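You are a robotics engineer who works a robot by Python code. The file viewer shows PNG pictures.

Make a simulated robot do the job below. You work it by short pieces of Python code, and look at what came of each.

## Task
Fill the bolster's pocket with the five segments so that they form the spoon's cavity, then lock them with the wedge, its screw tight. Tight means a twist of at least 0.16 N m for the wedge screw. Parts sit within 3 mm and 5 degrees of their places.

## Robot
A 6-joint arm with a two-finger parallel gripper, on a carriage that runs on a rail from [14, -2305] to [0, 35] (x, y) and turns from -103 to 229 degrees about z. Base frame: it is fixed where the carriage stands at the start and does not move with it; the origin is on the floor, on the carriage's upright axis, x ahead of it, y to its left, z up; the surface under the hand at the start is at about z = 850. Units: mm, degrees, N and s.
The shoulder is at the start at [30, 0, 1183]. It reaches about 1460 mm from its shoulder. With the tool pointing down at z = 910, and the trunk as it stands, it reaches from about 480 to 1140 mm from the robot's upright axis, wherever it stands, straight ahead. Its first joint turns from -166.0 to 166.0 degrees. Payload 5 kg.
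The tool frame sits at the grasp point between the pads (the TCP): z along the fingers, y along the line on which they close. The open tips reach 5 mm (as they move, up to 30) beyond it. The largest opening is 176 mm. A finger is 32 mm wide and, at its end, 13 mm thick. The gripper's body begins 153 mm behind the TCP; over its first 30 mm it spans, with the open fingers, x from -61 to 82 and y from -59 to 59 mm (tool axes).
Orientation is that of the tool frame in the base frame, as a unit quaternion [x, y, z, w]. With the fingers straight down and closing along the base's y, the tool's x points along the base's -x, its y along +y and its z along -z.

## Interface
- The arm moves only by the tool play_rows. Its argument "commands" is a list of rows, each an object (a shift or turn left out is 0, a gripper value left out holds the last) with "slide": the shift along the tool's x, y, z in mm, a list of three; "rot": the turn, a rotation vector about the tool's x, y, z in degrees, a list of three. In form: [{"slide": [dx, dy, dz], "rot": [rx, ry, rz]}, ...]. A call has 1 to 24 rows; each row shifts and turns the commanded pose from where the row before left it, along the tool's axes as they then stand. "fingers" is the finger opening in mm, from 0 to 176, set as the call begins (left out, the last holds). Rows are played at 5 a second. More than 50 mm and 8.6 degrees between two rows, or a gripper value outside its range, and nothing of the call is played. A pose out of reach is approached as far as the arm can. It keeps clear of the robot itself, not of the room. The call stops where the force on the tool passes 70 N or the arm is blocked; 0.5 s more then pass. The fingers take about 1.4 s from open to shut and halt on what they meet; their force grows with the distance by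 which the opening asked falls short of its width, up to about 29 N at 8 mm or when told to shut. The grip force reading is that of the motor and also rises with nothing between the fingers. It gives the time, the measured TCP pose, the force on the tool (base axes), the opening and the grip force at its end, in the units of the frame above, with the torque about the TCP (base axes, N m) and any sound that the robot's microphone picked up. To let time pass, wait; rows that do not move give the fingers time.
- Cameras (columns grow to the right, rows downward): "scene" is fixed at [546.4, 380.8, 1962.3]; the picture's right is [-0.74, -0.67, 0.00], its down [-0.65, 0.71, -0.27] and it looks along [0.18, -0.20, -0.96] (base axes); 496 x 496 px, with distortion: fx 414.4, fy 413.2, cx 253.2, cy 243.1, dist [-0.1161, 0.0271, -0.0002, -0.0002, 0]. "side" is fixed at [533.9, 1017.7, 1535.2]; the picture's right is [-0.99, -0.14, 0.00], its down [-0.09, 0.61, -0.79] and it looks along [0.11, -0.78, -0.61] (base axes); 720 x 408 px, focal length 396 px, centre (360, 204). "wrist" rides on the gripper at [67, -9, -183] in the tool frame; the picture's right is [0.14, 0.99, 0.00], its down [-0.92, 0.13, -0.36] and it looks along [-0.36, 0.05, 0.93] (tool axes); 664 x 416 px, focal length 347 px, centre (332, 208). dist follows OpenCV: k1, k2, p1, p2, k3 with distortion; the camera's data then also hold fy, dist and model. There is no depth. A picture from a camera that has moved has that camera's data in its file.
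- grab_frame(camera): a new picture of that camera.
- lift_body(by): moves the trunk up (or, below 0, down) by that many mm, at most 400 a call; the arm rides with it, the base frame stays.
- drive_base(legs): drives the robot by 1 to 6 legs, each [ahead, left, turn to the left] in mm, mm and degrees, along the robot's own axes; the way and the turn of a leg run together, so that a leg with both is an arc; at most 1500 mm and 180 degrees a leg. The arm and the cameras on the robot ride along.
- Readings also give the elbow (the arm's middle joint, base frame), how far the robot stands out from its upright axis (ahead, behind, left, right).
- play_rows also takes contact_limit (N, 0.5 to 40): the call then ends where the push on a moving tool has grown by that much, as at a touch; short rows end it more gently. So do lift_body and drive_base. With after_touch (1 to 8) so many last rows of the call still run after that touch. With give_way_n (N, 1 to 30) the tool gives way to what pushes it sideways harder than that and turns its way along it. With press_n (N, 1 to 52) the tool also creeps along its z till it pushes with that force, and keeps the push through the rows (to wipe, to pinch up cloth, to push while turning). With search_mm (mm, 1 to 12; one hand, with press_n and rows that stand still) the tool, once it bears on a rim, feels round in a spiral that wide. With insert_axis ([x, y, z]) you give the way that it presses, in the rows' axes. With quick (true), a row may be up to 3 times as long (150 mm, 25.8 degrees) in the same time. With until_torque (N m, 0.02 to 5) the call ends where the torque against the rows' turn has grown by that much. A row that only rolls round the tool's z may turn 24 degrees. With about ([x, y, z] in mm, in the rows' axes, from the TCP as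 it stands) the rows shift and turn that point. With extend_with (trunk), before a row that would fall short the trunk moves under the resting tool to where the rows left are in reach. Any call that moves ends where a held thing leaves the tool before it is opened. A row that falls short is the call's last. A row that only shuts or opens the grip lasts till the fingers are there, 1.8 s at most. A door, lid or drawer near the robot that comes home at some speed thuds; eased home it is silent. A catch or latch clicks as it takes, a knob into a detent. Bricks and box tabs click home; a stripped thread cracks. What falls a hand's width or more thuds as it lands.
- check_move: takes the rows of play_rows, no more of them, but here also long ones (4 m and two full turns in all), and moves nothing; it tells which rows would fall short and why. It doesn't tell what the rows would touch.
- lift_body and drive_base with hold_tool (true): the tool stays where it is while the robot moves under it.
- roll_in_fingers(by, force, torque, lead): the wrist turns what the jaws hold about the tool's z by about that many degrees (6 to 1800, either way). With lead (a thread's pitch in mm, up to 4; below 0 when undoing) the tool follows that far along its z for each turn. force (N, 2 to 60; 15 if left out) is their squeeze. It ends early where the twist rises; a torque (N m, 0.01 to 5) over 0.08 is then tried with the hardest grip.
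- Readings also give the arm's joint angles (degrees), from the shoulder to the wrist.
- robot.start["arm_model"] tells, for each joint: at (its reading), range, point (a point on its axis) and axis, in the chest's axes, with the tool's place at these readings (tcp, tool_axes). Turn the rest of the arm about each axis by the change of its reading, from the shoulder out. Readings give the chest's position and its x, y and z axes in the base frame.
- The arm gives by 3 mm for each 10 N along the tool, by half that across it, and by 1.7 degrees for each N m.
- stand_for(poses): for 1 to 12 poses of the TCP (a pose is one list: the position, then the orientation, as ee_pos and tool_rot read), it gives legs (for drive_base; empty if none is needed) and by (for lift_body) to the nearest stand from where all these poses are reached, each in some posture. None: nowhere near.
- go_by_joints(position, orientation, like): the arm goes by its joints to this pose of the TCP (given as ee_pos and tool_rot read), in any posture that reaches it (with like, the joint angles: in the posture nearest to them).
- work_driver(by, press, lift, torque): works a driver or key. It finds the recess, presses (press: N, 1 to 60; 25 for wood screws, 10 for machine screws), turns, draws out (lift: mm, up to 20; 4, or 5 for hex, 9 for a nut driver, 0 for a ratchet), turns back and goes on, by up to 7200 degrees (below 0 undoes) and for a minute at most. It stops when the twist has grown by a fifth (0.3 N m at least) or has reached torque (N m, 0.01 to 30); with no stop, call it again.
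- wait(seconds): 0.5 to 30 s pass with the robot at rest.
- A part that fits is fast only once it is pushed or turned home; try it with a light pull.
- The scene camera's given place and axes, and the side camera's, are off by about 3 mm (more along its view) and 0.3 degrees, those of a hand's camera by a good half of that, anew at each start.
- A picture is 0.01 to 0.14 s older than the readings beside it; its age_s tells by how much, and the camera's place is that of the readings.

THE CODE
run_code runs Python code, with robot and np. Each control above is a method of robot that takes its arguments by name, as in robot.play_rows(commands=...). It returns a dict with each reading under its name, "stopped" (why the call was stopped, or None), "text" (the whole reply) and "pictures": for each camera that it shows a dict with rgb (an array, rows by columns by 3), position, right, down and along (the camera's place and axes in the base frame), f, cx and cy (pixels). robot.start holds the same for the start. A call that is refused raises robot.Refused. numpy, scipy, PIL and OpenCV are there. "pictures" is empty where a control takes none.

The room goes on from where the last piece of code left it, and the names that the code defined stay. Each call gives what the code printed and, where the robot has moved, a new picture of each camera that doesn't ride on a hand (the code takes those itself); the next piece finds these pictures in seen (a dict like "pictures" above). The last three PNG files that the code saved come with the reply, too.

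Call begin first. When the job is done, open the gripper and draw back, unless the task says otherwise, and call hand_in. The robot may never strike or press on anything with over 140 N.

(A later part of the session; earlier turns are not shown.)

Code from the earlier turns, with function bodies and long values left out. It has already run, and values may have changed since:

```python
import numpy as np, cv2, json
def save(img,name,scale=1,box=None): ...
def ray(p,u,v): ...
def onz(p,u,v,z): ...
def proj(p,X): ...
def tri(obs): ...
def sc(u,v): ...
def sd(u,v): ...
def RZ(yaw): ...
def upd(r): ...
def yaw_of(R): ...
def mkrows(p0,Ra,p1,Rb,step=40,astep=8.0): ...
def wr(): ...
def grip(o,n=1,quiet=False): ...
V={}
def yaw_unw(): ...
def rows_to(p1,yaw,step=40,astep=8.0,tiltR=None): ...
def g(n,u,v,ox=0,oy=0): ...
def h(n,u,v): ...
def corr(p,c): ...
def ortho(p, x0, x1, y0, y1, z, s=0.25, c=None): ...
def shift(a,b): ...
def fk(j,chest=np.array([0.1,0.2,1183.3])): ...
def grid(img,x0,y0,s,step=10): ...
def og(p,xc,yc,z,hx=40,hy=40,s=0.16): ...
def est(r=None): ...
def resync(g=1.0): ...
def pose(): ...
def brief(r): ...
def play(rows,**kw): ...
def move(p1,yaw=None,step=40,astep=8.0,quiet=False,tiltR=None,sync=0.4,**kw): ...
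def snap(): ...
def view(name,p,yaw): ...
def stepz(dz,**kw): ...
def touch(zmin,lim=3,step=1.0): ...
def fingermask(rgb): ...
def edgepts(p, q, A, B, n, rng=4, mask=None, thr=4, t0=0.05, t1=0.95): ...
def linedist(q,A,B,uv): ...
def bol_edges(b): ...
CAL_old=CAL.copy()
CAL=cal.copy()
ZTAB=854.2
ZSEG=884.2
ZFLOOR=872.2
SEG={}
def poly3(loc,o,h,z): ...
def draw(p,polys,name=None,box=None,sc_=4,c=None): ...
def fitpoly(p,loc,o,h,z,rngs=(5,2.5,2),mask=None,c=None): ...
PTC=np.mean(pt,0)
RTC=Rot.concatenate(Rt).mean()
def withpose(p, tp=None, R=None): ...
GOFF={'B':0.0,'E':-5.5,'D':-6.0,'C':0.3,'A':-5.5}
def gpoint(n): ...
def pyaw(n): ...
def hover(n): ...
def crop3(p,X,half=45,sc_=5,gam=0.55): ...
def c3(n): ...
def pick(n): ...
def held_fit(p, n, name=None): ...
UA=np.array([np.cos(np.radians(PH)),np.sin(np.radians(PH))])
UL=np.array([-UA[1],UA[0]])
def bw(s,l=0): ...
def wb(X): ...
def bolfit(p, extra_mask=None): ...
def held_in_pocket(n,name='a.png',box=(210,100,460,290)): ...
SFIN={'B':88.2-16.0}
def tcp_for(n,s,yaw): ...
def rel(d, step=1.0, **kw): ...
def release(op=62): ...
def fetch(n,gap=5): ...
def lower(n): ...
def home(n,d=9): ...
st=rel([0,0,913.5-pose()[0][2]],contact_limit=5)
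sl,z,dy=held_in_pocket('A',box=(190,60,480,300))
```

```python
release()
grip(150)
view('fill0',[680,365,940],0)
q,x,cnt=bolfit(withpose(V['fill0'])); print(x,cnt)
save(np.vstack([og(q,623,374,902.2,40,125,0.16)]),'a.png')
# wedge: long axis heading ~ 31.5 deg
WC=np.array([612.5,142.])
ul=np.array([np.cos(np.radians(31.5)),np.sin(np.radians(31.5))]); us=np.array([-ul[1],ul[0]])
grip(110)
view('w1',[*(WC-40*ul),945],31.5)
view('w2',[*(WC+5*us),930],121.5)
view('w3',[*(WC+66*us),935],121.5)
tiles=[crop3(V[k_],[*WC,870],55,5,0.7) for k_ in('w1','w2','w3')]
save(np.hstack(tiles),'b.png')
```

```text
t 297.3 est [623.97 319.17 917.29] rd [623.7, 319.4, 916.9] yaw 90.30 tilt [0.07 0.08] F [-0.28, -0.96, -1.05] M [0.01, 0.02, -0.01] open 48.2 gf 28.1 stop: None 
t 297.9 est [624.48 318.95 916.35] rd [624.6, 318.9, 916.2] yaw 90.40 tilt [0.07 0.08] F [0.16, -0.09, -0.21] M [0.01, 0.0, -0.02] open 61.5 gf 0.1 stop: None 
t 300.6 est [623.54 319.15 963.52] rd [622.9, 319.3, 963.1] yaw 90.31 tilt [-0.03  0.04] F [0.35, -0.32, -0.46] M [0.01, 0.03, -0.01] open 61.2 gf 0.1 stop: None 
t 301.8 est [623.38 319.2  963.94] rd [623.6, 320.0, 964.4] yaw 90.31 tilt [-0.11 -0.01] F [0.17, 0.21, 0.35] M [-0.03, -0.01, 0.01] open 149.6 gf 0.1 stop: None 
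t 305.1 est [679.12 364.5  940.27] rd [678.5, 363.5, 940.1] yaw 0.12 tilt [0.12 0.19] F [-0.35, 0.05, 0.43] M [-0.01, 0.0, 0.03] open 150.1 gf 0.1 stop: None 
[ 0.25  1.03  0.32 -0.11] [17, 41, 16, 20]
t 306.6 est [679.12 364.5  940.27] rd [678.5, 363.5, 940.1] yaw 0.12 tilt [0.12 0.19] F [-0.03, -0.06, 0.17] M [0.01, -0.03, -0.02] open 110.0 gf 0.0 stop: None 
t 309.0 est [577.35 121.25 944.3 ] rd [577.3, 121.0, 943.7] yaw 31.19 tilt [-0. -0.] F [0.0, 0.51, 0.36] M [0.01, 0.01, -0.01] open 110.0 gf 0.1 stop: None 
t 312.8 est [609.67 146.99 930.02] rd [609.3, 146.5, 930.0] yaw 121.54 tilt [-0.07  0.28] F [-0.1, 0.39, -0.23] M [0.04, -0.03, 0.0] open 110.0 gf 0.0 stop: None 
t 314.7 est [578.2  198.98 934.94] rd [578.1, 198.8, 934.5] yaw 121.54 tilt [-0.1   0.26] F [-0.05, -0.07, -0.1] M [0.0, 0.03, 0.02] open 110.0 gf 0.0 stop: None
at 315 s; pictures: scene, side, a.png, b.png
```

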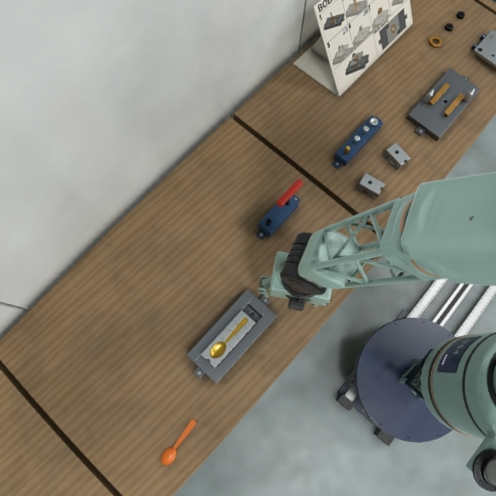

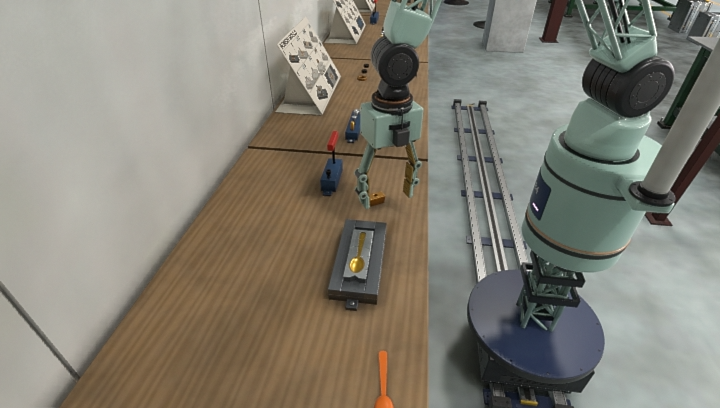

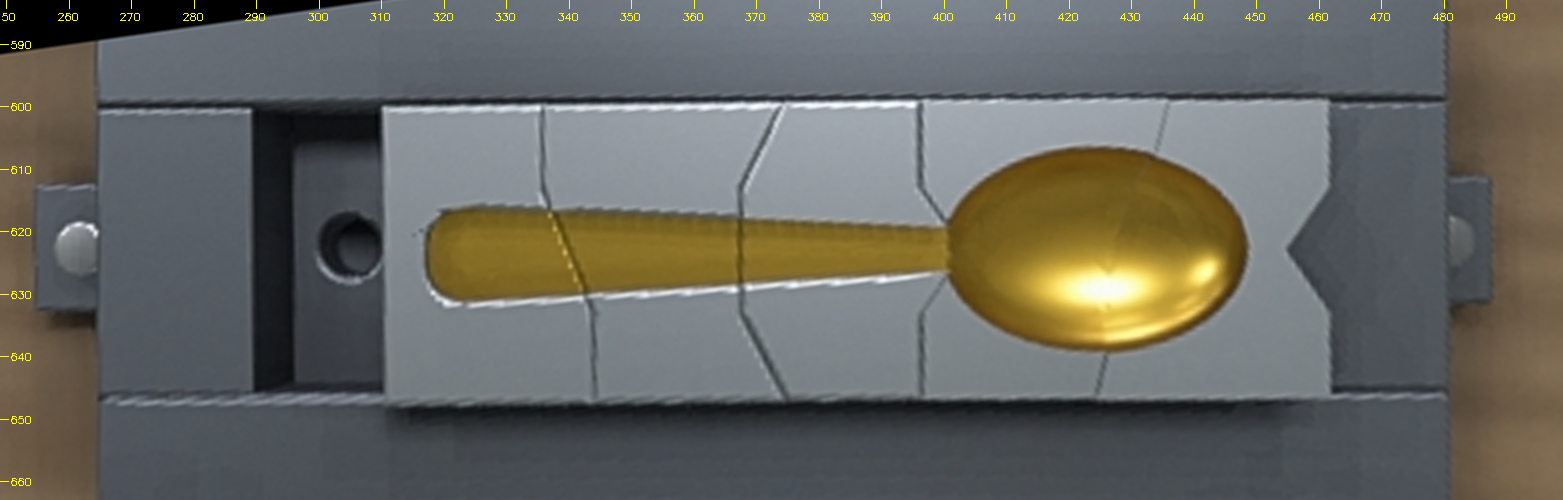

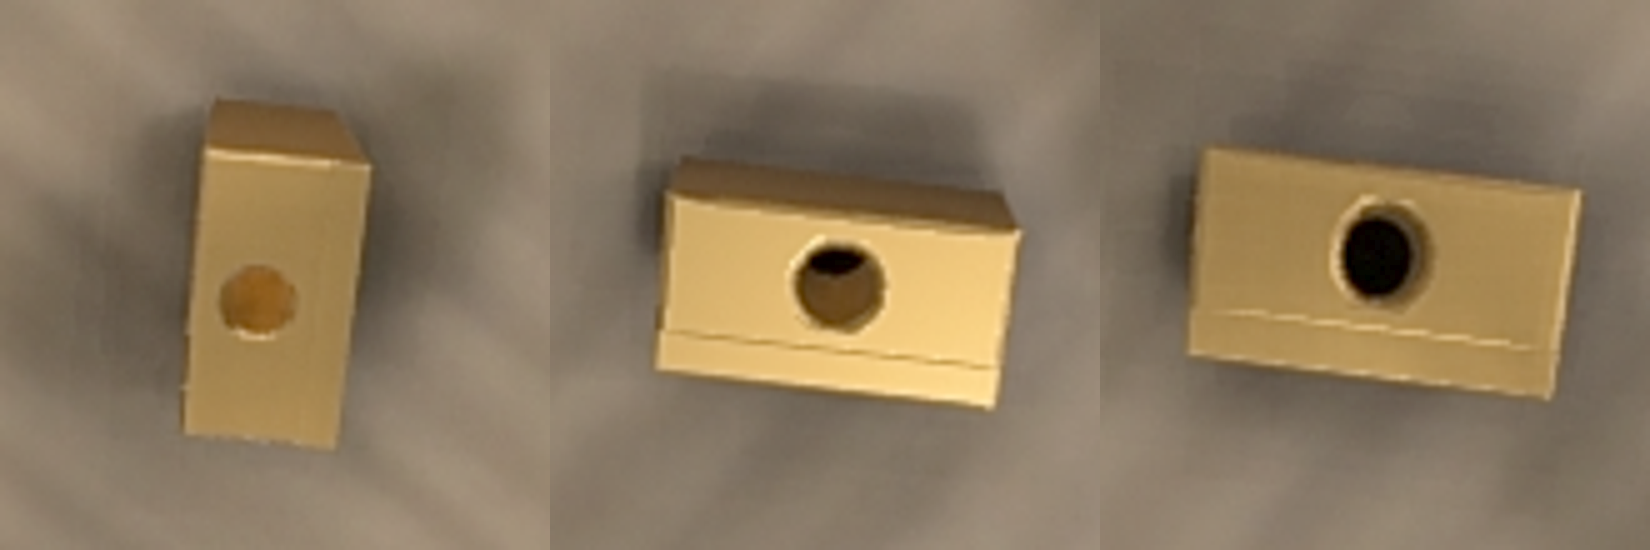

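```python
def tile2px(p,X,half,sc_,u,v):
    uv=proj(corr(p,CAL),X)[0]; return (corr(withpose(p),CAL),int(uv[0])-half+(u+0.5)/sc_-0.5,int(uv[1])-half+(v+0.5)/sc_-0.5)
t_=lambda k_,i,u,v: tile2px(V[k_],[*WC,870],55,5,u-550*i,v)
def w0(u,v):
    X=[613-40+(v-500)*0.16,140-40+(u-1000)*0.16,881]; uv=proj(corr(V['wedge0'],CAL_old),X)[0]; return (corr(V['wedge0'],CAL),*uv)
# corners: n = near end(-ul), f = far end(+ul); F flat side, S slanted side
obsw={'nF':[t_('w1',0,204,147),t_('w2',1,1021,231),t_('w3',2,1583,190),w0(1118,666)],
'nS':[t_('w1',0,372,163),t_('w2',1,995,409),t_('w3',2,1553,400),w0(1247,579)],
'fF':[t_('w1',0,183,433),t_('w2',1,667,192),t_('w3',2,1205,147),w0(1281,914)],
'fS':[t_('w1',0,336,449),t_('w2',1,656,370),t_('w3',2,1188,353),w0(1409,829)],
'hole':[t_('w1',0,258,302),t_('w2',1,838,285),t_('w3',2,1382,253),w0(1250,755)],
'nFb':[t_('w1',0,217,99),t_('w2',1,1003,193)]}
WP={}
for k_,o in obsw.items():
    X,e=tri(o); WP[k_]=X; print(k_,X,e,'ul,us',(X[:2]-WC)@ul,(X[:2]-WC)@us)
for k_,o in [('nFb',t_('w1',0,217,99)),('nSb',t_('w1',0,337,111)),('fFb',t_('w2',1,682,157)),('nFb',t_('w2',1,1003,193))]:
    X=onz(*o,ZTAB); print(k_,(X[:2]-WC)@ul,(X[:2]-WC)@us)
for k_ in('w1','w2','w3'):
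    pass
ims=[og(withpose(V[k_]),*WC,WP['hole'][2],32,32,0.12) for k_ in('w2','w3')]
q,x,cnt=bolfit(withpose(V['t2'])); ims.append(og(q,623,300,ZFLOOR,32,32,0.12))
save(np.hstack(ims),'a.png')
```

```text
nF [599.16 117.64 879.86] [0.84, 0.8, 0.51, 1.36] ul,us -24.10164015994905 -13.799997948169114
nS [585.15 138.57 880.58] [0.82, 0.75, 0.48, 1.19] ul,us -25.115951124767108 11.36840813500034
fF [639.04 144.08 879.97] [0.62, 0.41, 0.43, 1.12] ul,us 23.71611302955167 -12.099446382534392
fS [625.3  164.37 881.4 ] [0.63, 0.58, 0.58, 1.1] ul,us 22.600996680582533 12.386137650405507
hole [613.6  139.18 880.45] [0.63, 0.8, 0.61, 0.98] ul,us -0.5373067823627957 -2.980092672397007
nFb [598.52 117.3  854.62] [0.16, 0.16] ul,us -24.819988761209096 -13.753445863583762
nFb -24.76968902264325 -13.907157121186541
nSb -25.34944618888435 5.804350601047418
fFb 23.301780755805304 -12.088710311341607
nFb -24.80932220517865 -13.530979023539242
at 315 s; pictures: a.png
```

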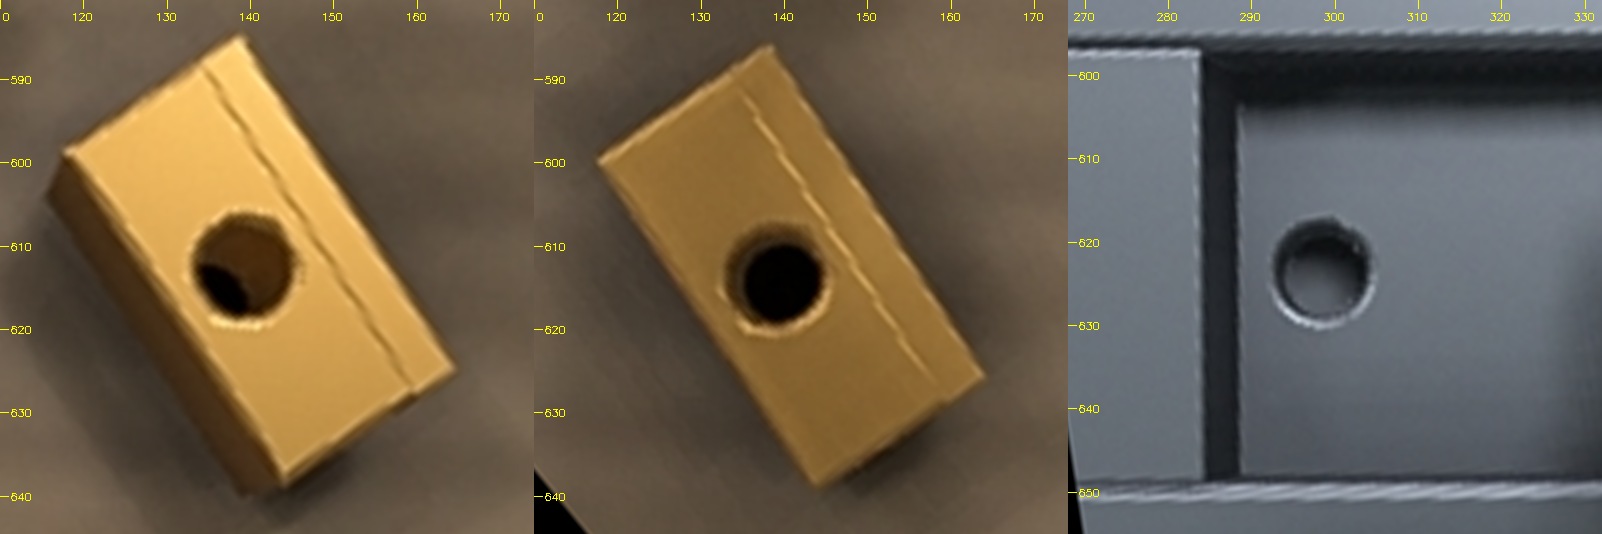

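```python
ZSEG0=ZSEG; ZSEG=880.4
SEG['W']={'o':WP['hole'][:2].copy(),'h':-56.5,'loc':np.array([[10,23.7],[10,-23.7],[-14.7,-23.7],[-14.7,23.7]])}
GOFF['W']=-6.3; SFIN['W']=-75.0
move([600,170,960],100)
hover('W')
```

```text
t 316.8 est [600.05 170.32 959.76] rd [600.2, 170.0, 959.2] yaw 99.92 tilt [-0.23  0.05] F [-0.03, 0.02, 0.07] M [-0.03, -0.01, -0.01] open 110.0 gf 0.1 stop: None 
t 321.7 est [609.56 143.99 959.27] rd [609.7, 144.1, 958.9] yaw -56.46 tilt [-0.06  0.21] F [0.35, -0.01, 0.15] M [0.0, -0.01, -0.01] open 110.0 gf 0.0 stop: None 
t 324.0 est [610.39 143.74 921.72] rd [610.6, 143.7, 921.7] yaw -56.43 tilt [ 0.14 -0.16] F [-0.07, -0.27, 0.33] M [0.0, 0.01, 0.0] open 70.2 gf 0.0 stop: None 
fit [613.04 138.25] -56.82181766391099 0.11341634179759531 was [613.6  139.18] -56.5
grasp point minus tcp [-0.8  -0.22]
at 324 s; pictures: scene, side, a.png
```

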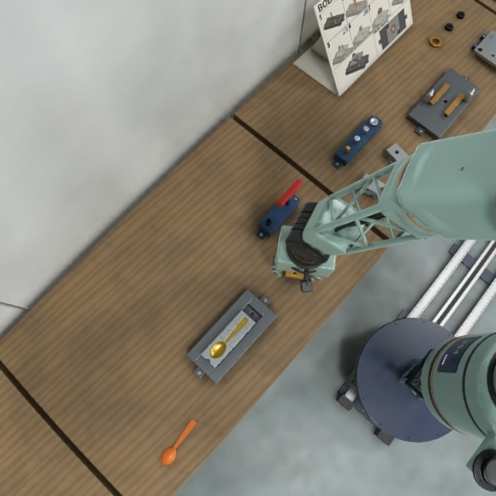

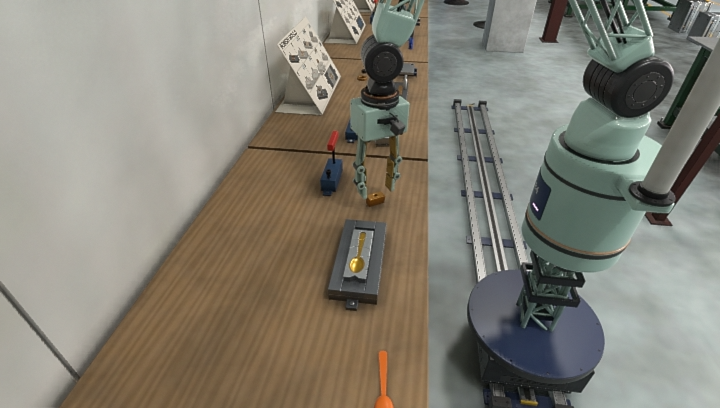

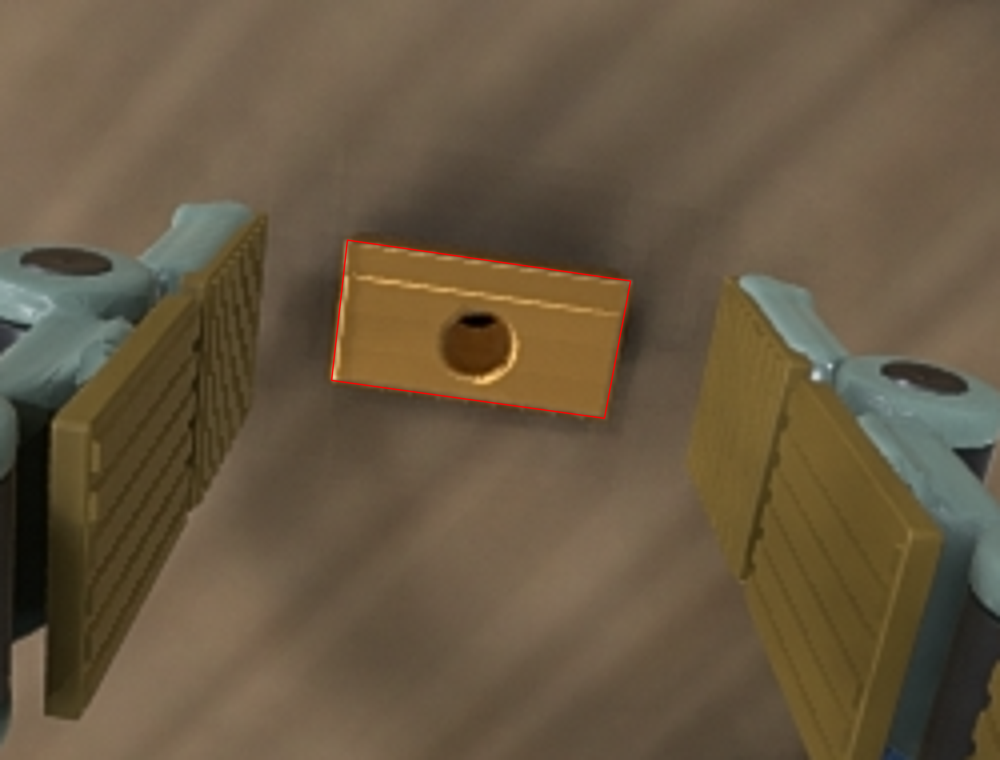

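```python
ZG=897.8
fetch('W',gap=1.0)
```

```text
t 326.7 est [609.95 143.62 898.87] rd [609.7, 143.5, 898.8] yaw -56.93 tilt [ 0.14 -0.16] F [0.07, -0.28, -0.13] M [0.03, 0.01, -0.01] open 70.1 gf 0.2 stop: None 
t 327.8 est [610.71 143.82 898.32] rd [610.8, 143.6, 897.7] yaw -56.93 tilt [ 0.23 -0.11] F [0.11, -0.18, 0.34] M [0.0, -0.01, 0.03] open 47.9 gf 29.0 stop: None 
t 328.5 est [610.71 143.82 898.32] rd [610.8, 143.6, 897.7] yaw -56.93 tilt [ 0.23 -0.11] F [0.24, 0.45, 0.07] M [-0.02, -0.03, 0.01] open 47.9 gf 28.5 stop: None 
t 329.9 est [609.29 144.17 910.24] rd [609.3, 143.6, 910.1] yaw -56.93 tilt [ 0.23 -0.12] F [0.2, 0.8, -2.6] M [-0.01, -0.04, 0.03] open 47.9 gf 28.7 stop: None 
t 331.0 est [610.18 144.03 965.62] rd [610.2, 144.1, 966.0] yaw -56.94 tilt [ 0.13 -0.13] F [0.4, -0.1, -2.6] M [-0.01, 0.06, -0.01] open 47.9 gf 28.9 stop: None 
t 331.5 est [609.98 143.98 965.67] rd [610.1, 144.1, 966.1] yaw -56.94 tilt [ 0.13 -0.13] F [0.26, 0.12, -2.7] M [0.03, -0.02, 0.02] open 47.9 gf 28.4 stop: None 
(array([ 6.16, -1.08]), np.float64(0.47817717269850357), 0.2061329513830954) (array([6.14, 0.1 ]), np.float64(0.01988991495207473), 0.16949226368246195)
t 337.9 est [623.26 291.75 964.97] rd [623.5, 291.4, 965.3] yaw 90.31 tilt [0.16 0.13] F [0.18, 0.15, -2.35] M [0.01, 0.01, 0.03] open 47.9 gf 28.5 stop: None 
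t 339.2 est [623.93 291.99 951.68] rd [623.7, 292.4, 951.7] yaw 90.26 tilt [-0.21 -0.26] F [-0.27, 0.16, -2.15] M [-0.03, 0.02, -0.01] open 47.9 gf 28.7 stop: None 
pose corr [ 0.05 -0.09 -0.1  -0.14] [38, 24, 20, 20] held [6.28 0.46] -0.04 0.18 -> pocket s,l [-74.93   0.28] top z 933.7 dyaw -0.12
at 340 s; pictures: scene, side, a.png
```

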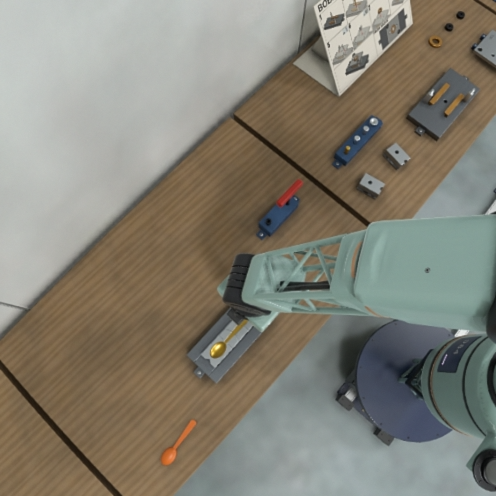

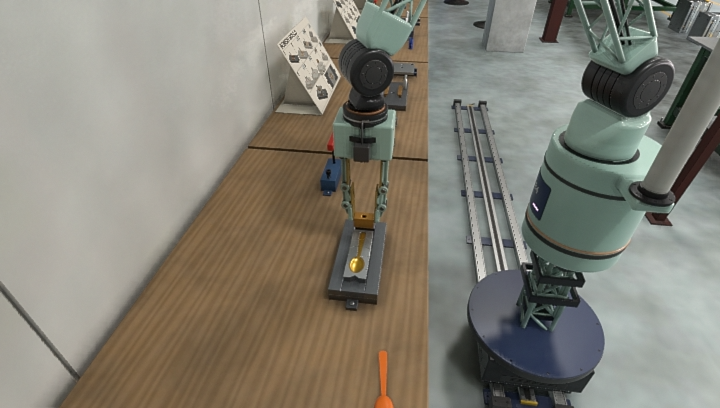

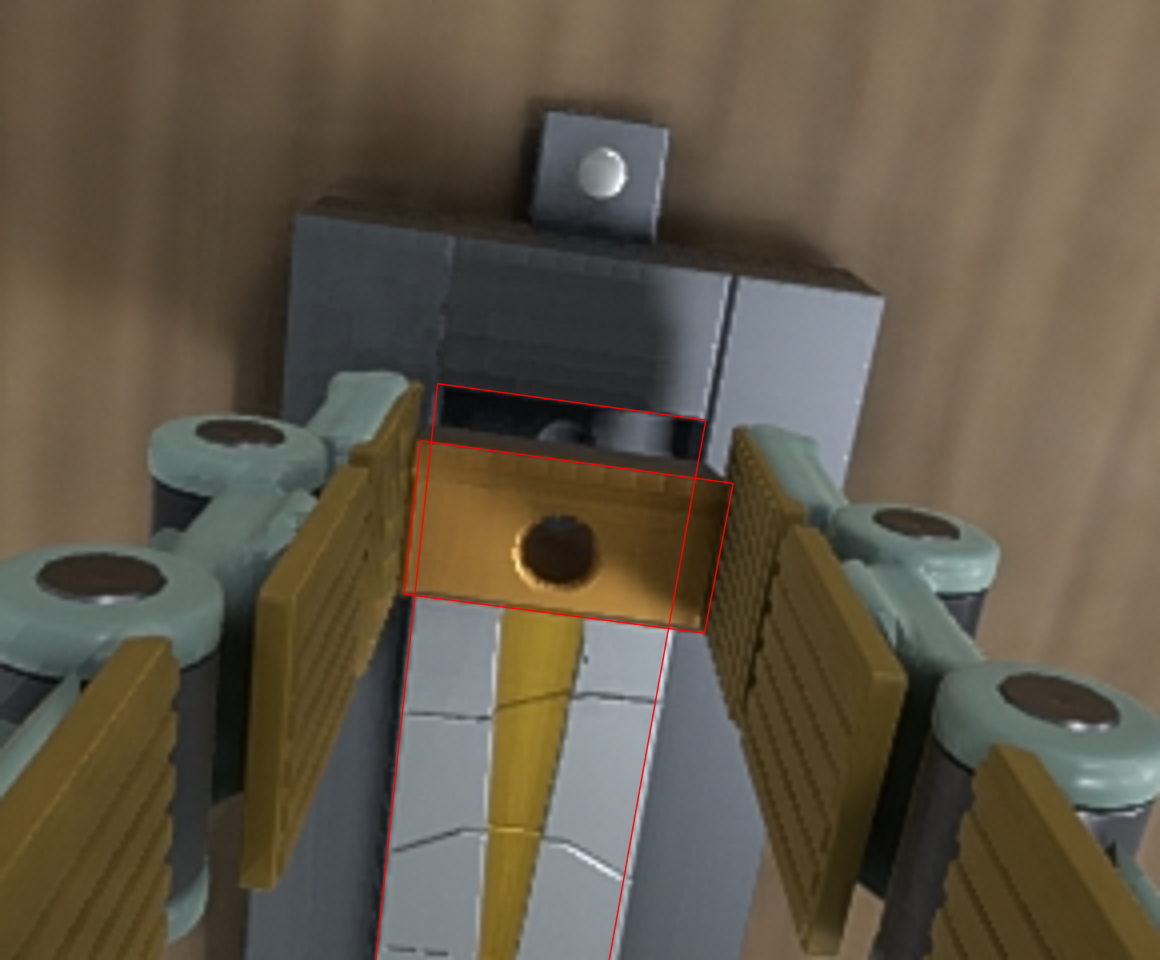

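```python
st=rel([*(-0.5*UA),935.5-pose()[0][2]],step=1.5,contact_limit=4)
sl,z,dy=held_in_pocket('W',name='b.png',box=(190,60,480,300))
if not st:
    st=rel([*((-75.0-sl[0])*0.7*UA+(0.3-sl[1])*0.6*UL),-8],contact_limit=5)
    sl,z,dy=held_in_pocket('W',None)
    st=rel([0,0,913-pose()[0][2]],contact_limit=5)
    sl,z,dy=held_in_pocket('W',box=(190,60,480,300))
```

```text
t 342.7 est [624.01 292.16 936.24] rd [623.5, 292.6, 936.0] yaw 90.27 tilt [-0.13 -0.21] F [0.05, -0.02, -2.32] M [0.0, -0.03, 0.01] open 47.9 gf 28.2 stop: None 
pose corr [-0.17  0.22  0.7  -0.05] [36, 26, 20, 20] held [6.33 0.52] -0.11 0.19 -> pocket s,l [-75.     0.38] top z 919.0 dyaw -0.20
t 346.0 est [624.34 291.72 927.16] rd [624.4, 291.5, 927.1] yaw 90.28 tilt [-0.33 -0.25] F [-1.93, -0.83, -2.5] M [0.01, 0.08, -0.01] open 47.9 gf 28.7 stop: None 
pose corr [-0.26  0.33  0.81 -0.02] [34, 26, 20, 20] held [6.31 0.52] -0.05 0.2 -> pocket s,l [-75.46   0.51] top z 910.0 dyaw -0.10
t 350.1 est [623.69 292.22 916.83] rd [623.1, 292.6, 916.9] yaw 90.31 tilt [-0.22 -0.02] F [-1.04, 1.34, -1.87] M [0.06, 0.01, 0.08] open 47.9 gf 28.8 stop: None 
   STOP: stopped in row 13: the force on the tool changed by as much as was ask
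pose corr [ 0.11 -0.24  0.5  -0.1 ] [31, 29, 20, 15] held [6.03 0.53] -0.02 0.26 -> pocket s,l [-75.24   0.63] top z 899.4 dyaw -0.02
at 351 s; pictures: scene, side, b.png, a.png
```

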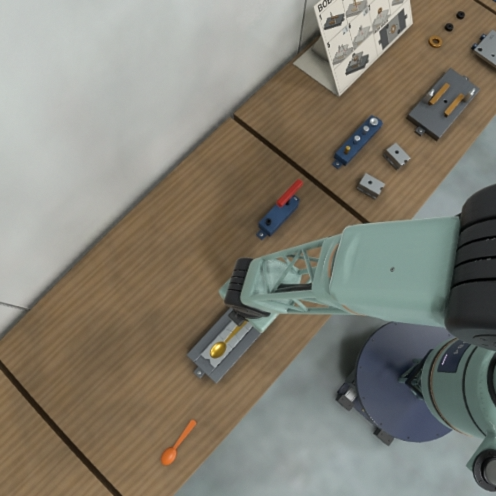

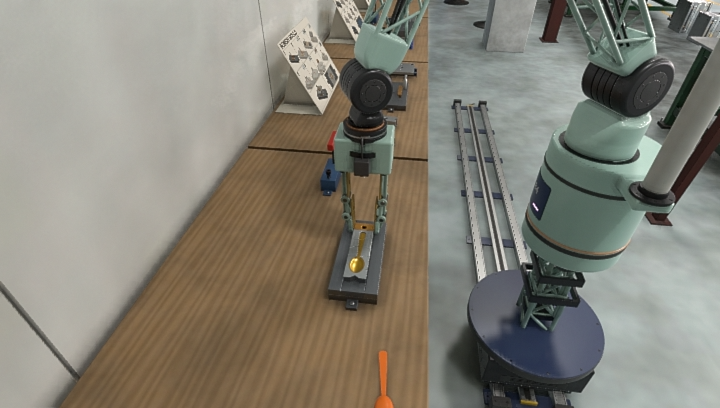

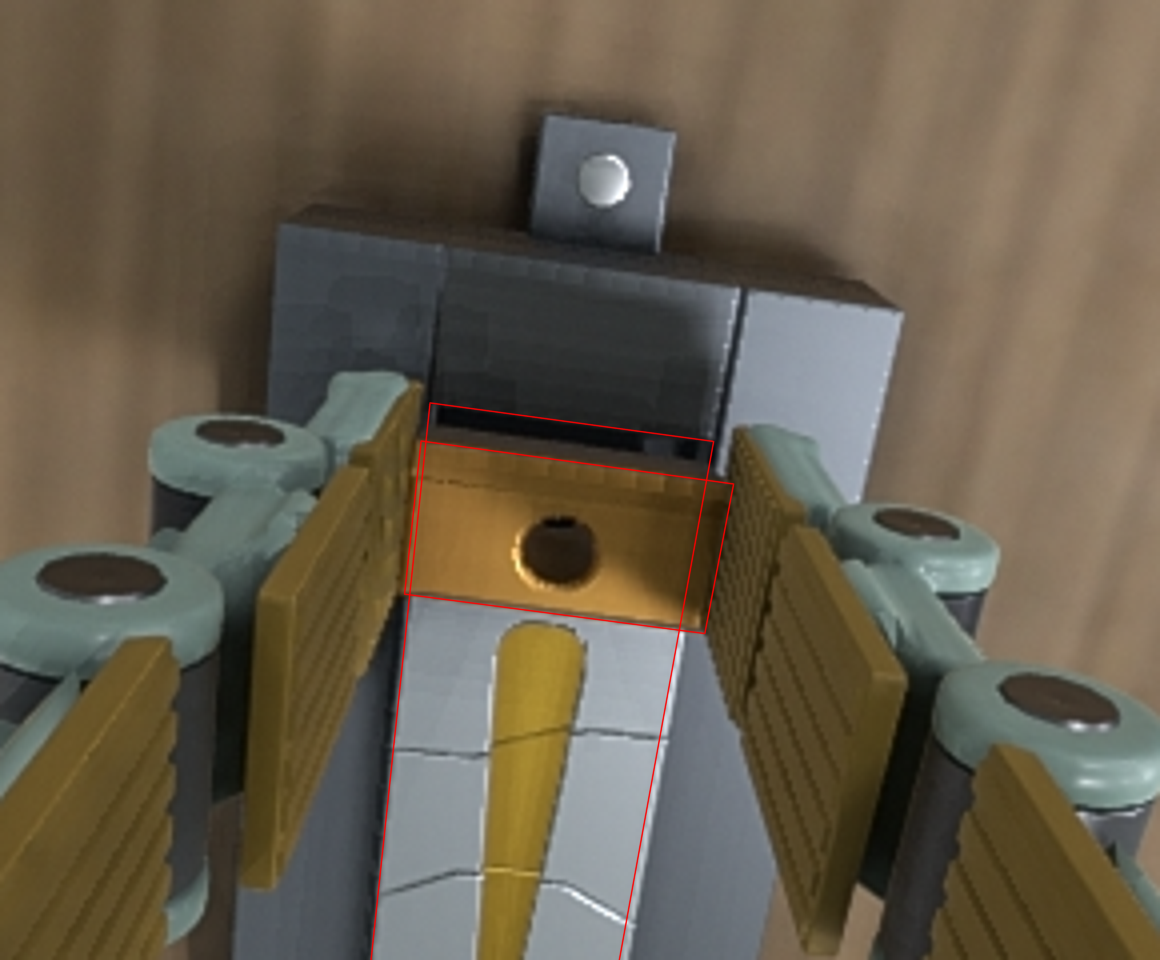

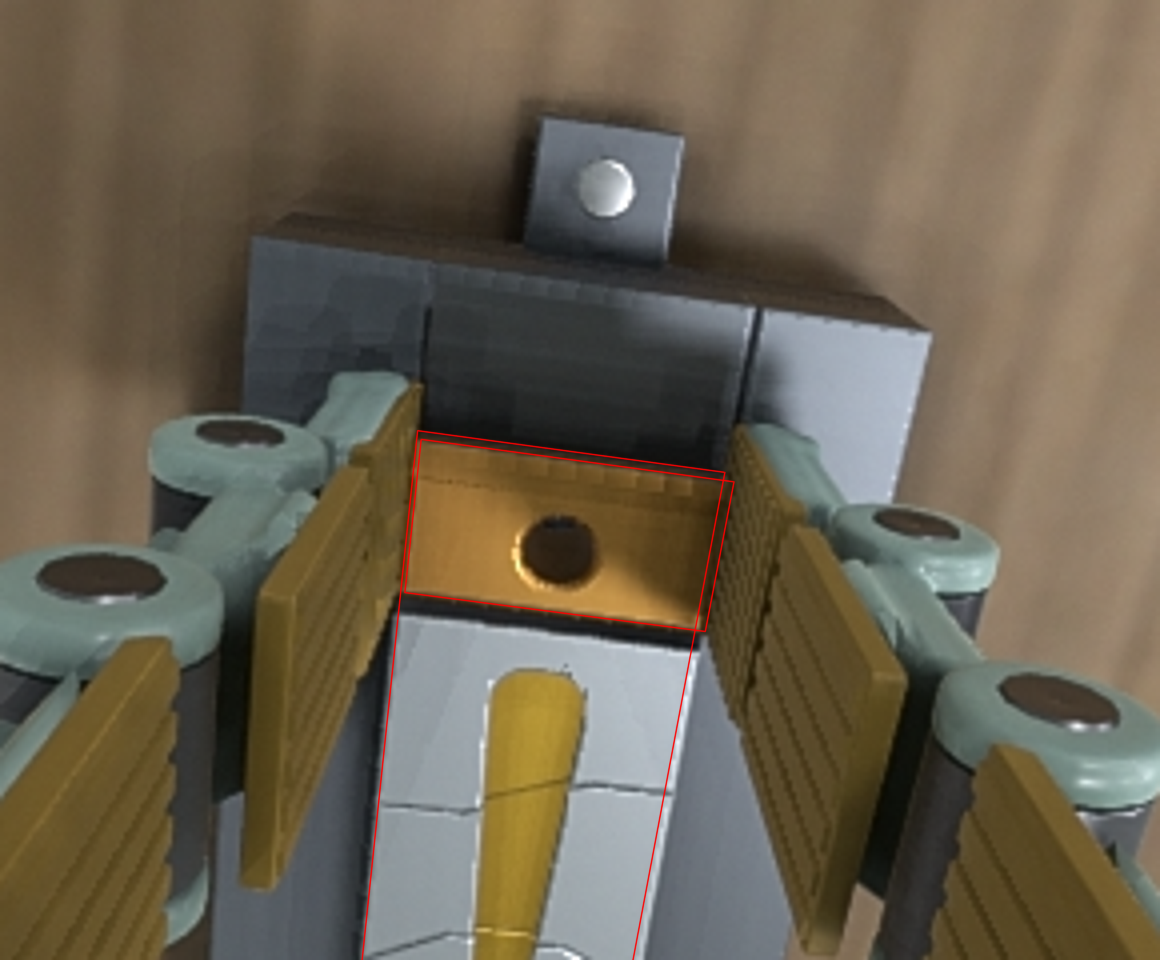

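```python
rel([*(0.6*UA),-0.8],step=0.5)
release()
grip(120)
HP=bw(-75.0)
def cam_over(X,yaw,z):
    off=RZ(yaw).apply(PTC+RTC.apply(CAL[:3])); return [X[0]-off[0],X[1]-off[1],z]
view('wh',cam_over(HP,90.3,935),90.3)
q,x,cnt=bolfit(withpose(V['wh'])); print(x,cnt,corr(q,CAL)['position'],HP)
im=og(q,623,300,898.4,32,32,0.08)
save((255*(im/255.)**0.6),'a.png')
```

```text
t 351.7 est [623.06 292.79 916.63] rd [623.0, 292.8, 916.9] yaw 90.28 tilt [-0.15 -0.16] F [-1.07, 1.08, -0.23] M [-0.1, -0.02, 0.03] open 47.9 gf 28.7 stop: None 
t 352.7 est [623.43 292.79 916.83] rd [623.0, 292.9, 916.9] yaw 90.26 tilt [-0.11 -0.23] F [-0.54, -0.06, 2.92] M [0.0, 0.01, -0.03] open 47.9 gf 28.8 stop: None 
t 353.9 est [623.31 292.27 916.68] rd [623.1, 292.7, 917.0] yaw 90.29 tilt [-0.17 -0.13] F [-0.28, 0.1, -0.7] M [0.01, -0.01, -0.02] open 61.4 gf 0.1 stop: None 
t 356.4 est [623.57 291.9  964.59] rd [623.6, 292.0, 964.8] yaw 90.28 tilt [ 0.02 -0.04] F [-0.06, 0.22, 0.18] M [0.0, 0.02, -0.01] open 61.4 gf 0.0 stop: None 
t 357.1 est [623.52 291.9  964.59] rd [623.5, 292.0, 964.8] yaw 90.28 tilt [ 0.02 -0.04] F [0.06, -0.04, -0.01] M [-0.02, -0.05, 0.01] open 119.4 gf 0.1 stop: None 
t 358.5 est [613.86 363.34 935.89] rd [613.8, 363.5, 935.7] yaw 90.28 tilt [ 0.02 -0.04] F [0.18, 0.26, -0.39] M [0.02, 0.01, 0.03] open 119.4 gf 0.1 stop: None 
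[ 0.69 -0.08  0.17 -0.  ] [50, 50, 5, 20] [ 623.96  299.01 1119.77] [623.65 298.64]
at 359 s; pictures: scene, side, a.png
```

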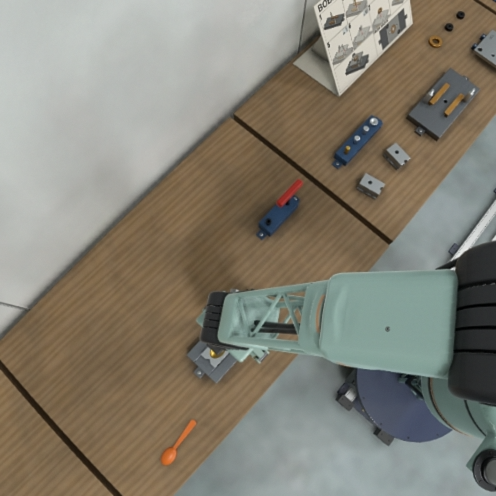

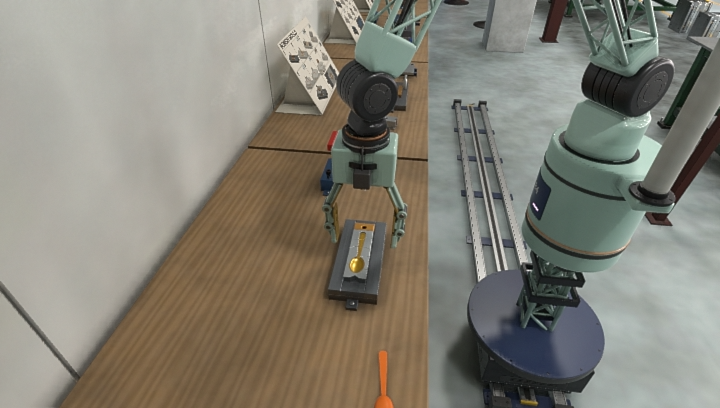

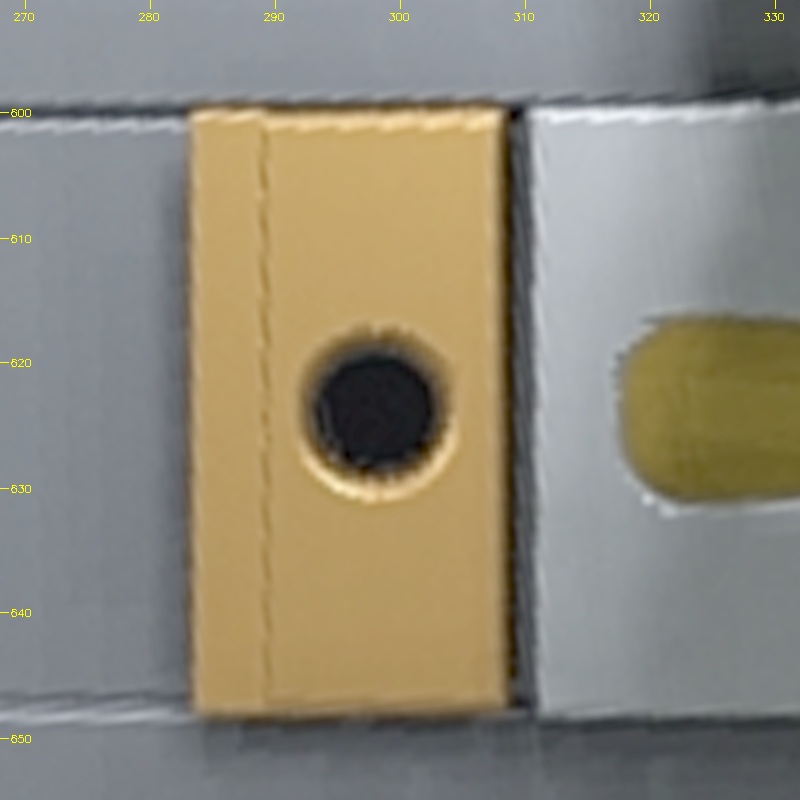

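```python
move([640,330,1040],60)
view('k0',[780,50,1035],0)
view('k1',[680,50,1035],0)
view('k2',[760,120,1035],-90)
view('k3',[760,125,965],-90)
save(np.vstack([np.hstack([V['k0']['rgb'],V['k1']['rgb']]),np.hstack([V['k2']['rgb'],V['k3']['rgb']])]),'b.png',1.4)
```

```text
t 360.7 est [ 640.77  329.45 1038.88] rd [640.7, 329.9, 1039.0] yaw 60.09 tilt [-0.09 -0.05] F [-0.14, 0.05, -0.07] M [-0.01, 0.03, 0.0] open 119.4 gf 0.0 stop: None 
t 363.2 est [ 781.68   48.03 1035.51] rd [782.6, 48.5, 1035.4] yaw 0.29 tilt [0.08 0.27] F [0.27, 0.23, -0.03] M [0.05, -0.01, -0.01] open 119.4 gf 0.2 stop: None 
t 365.4 est [ 680.35   49.42 1033.89] rd [680.5, 49.1, 1033.0] yaw -0.07 tilt [0.09 0.12] F [-0.39, -0.08, -0.14] M [0.0, -0.01, -0.04] open 119.4 gf 0.1 stop: None 
t 369.3 est [ 760.33  120.65 1033.2 ] rd [760.7, 120.4, 1033.0] yaw -89.93 tilt [0.16 0.22] F [-0.23, -0.18, 0.1] M [-0.01, -0.02, 0.0] open 119.4 gf 0.0 stop: None 
t 371.2 est [759.98 125.1  964.58] rd [760.0, 124.6, 965.1] yaw -89.94 tilt [-0.08 -0.13] F [-0.23, -0.05, -0.01] M [0.01, -0.01, -0.03] open 119.4 gf 0.0 stop: None
at 372 s; pictures: scene, side, b.png
```

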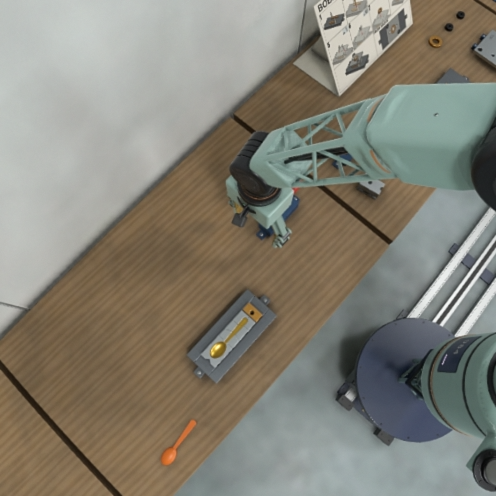

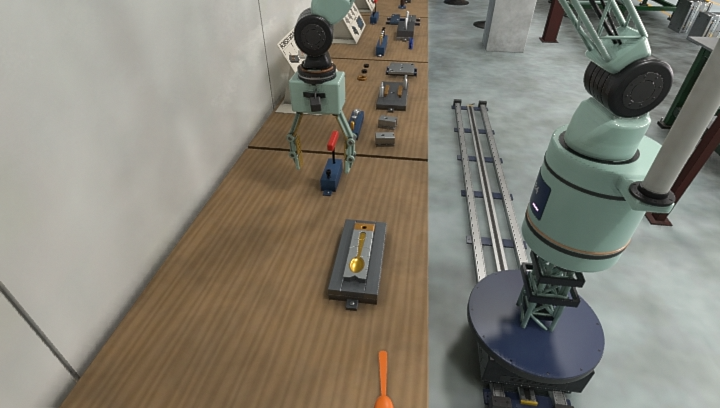

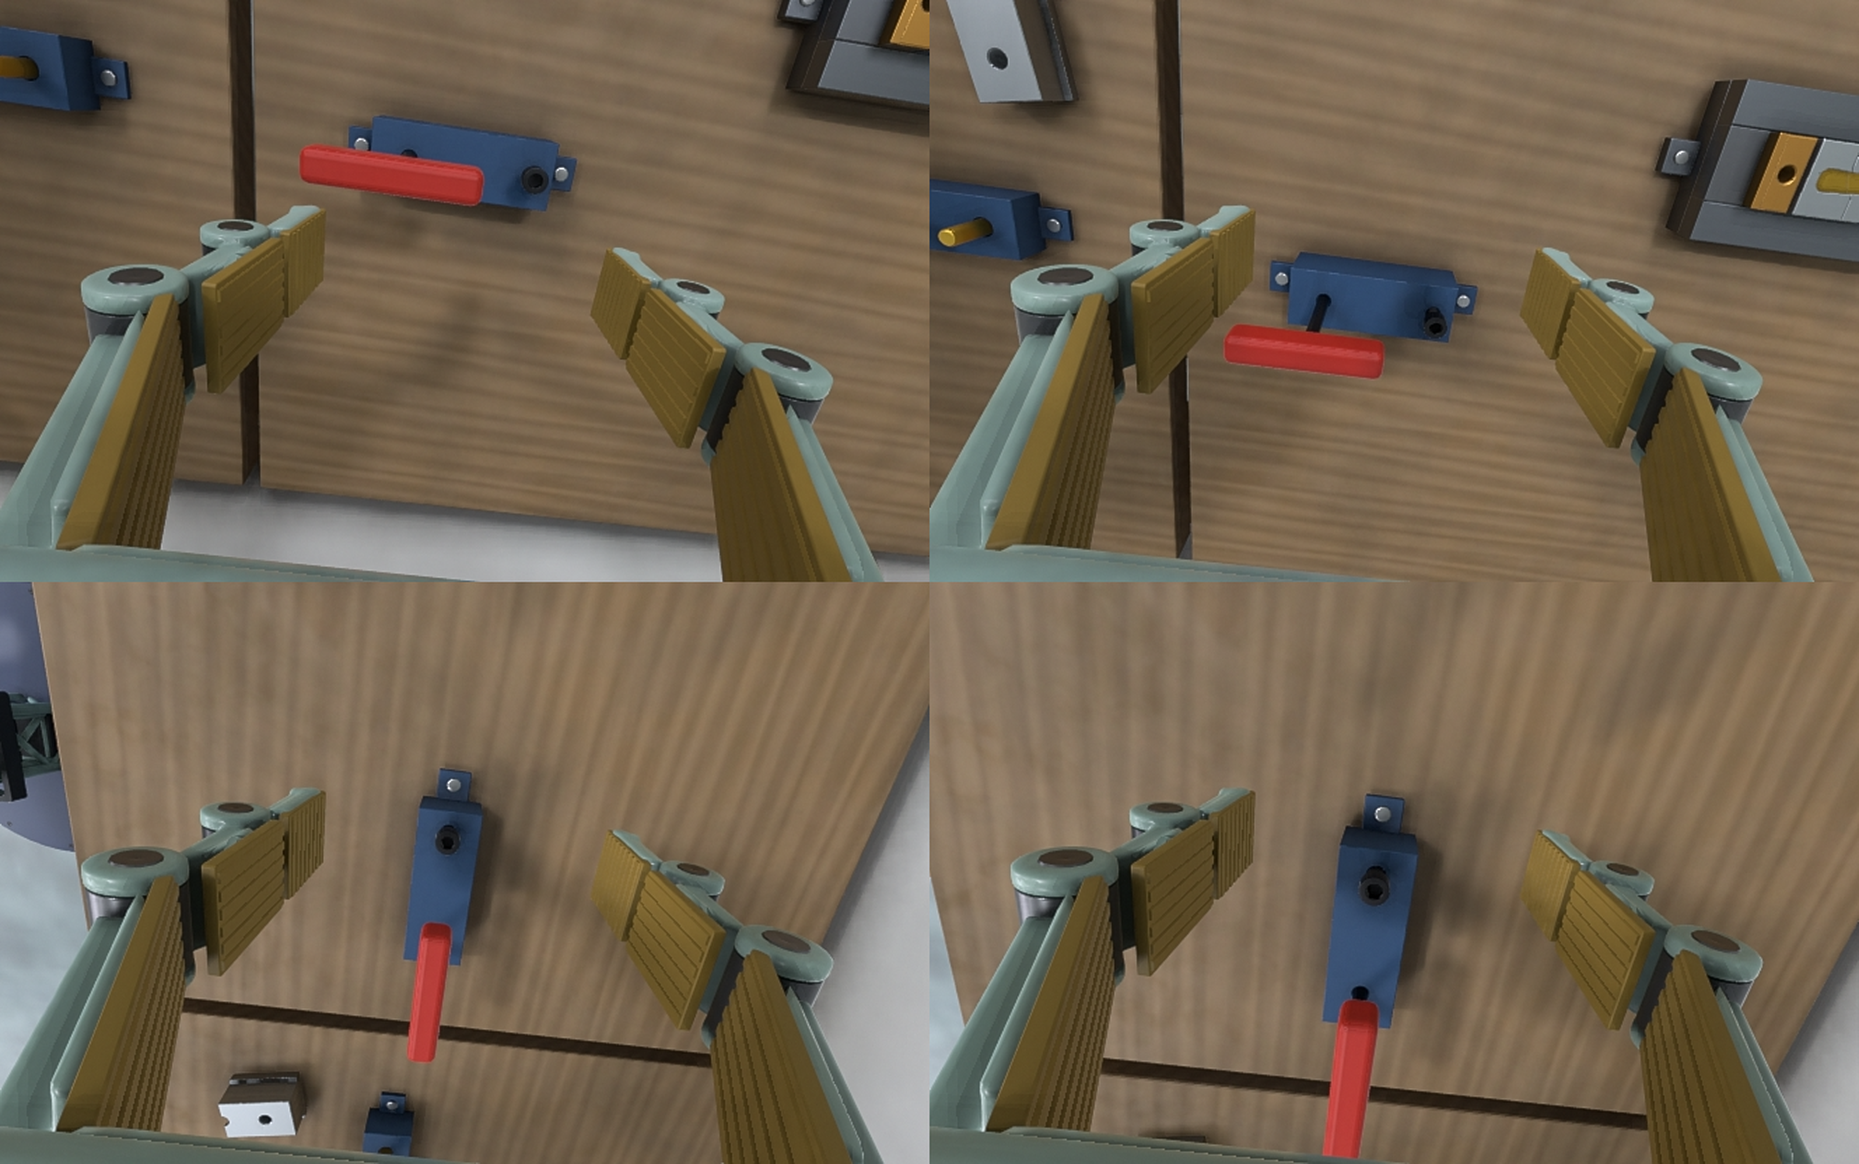

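```python
XS=[758,86,910]
ks=('k0','k1','k2','k3','wedge0')
tiles=[crop3(V[k_],XS,30,8,0.5) for k_ in ks]
XK=[758,10,950]
tk=[crop3(V[k_],XK,80,3,0.6) for k_ in ks]
save(np.vstack([np.hstack(tiles[:3]),np.hstack(tiles[3:]+[tiles[0]*0])]),'a.png')
save(np.vstack([np.hstack(tk[:3]),np.hstack(tk[3:]+[tk[0]*0])]),'b.png')
```

```text
at 372 s; pictures: a.png, b.png
```

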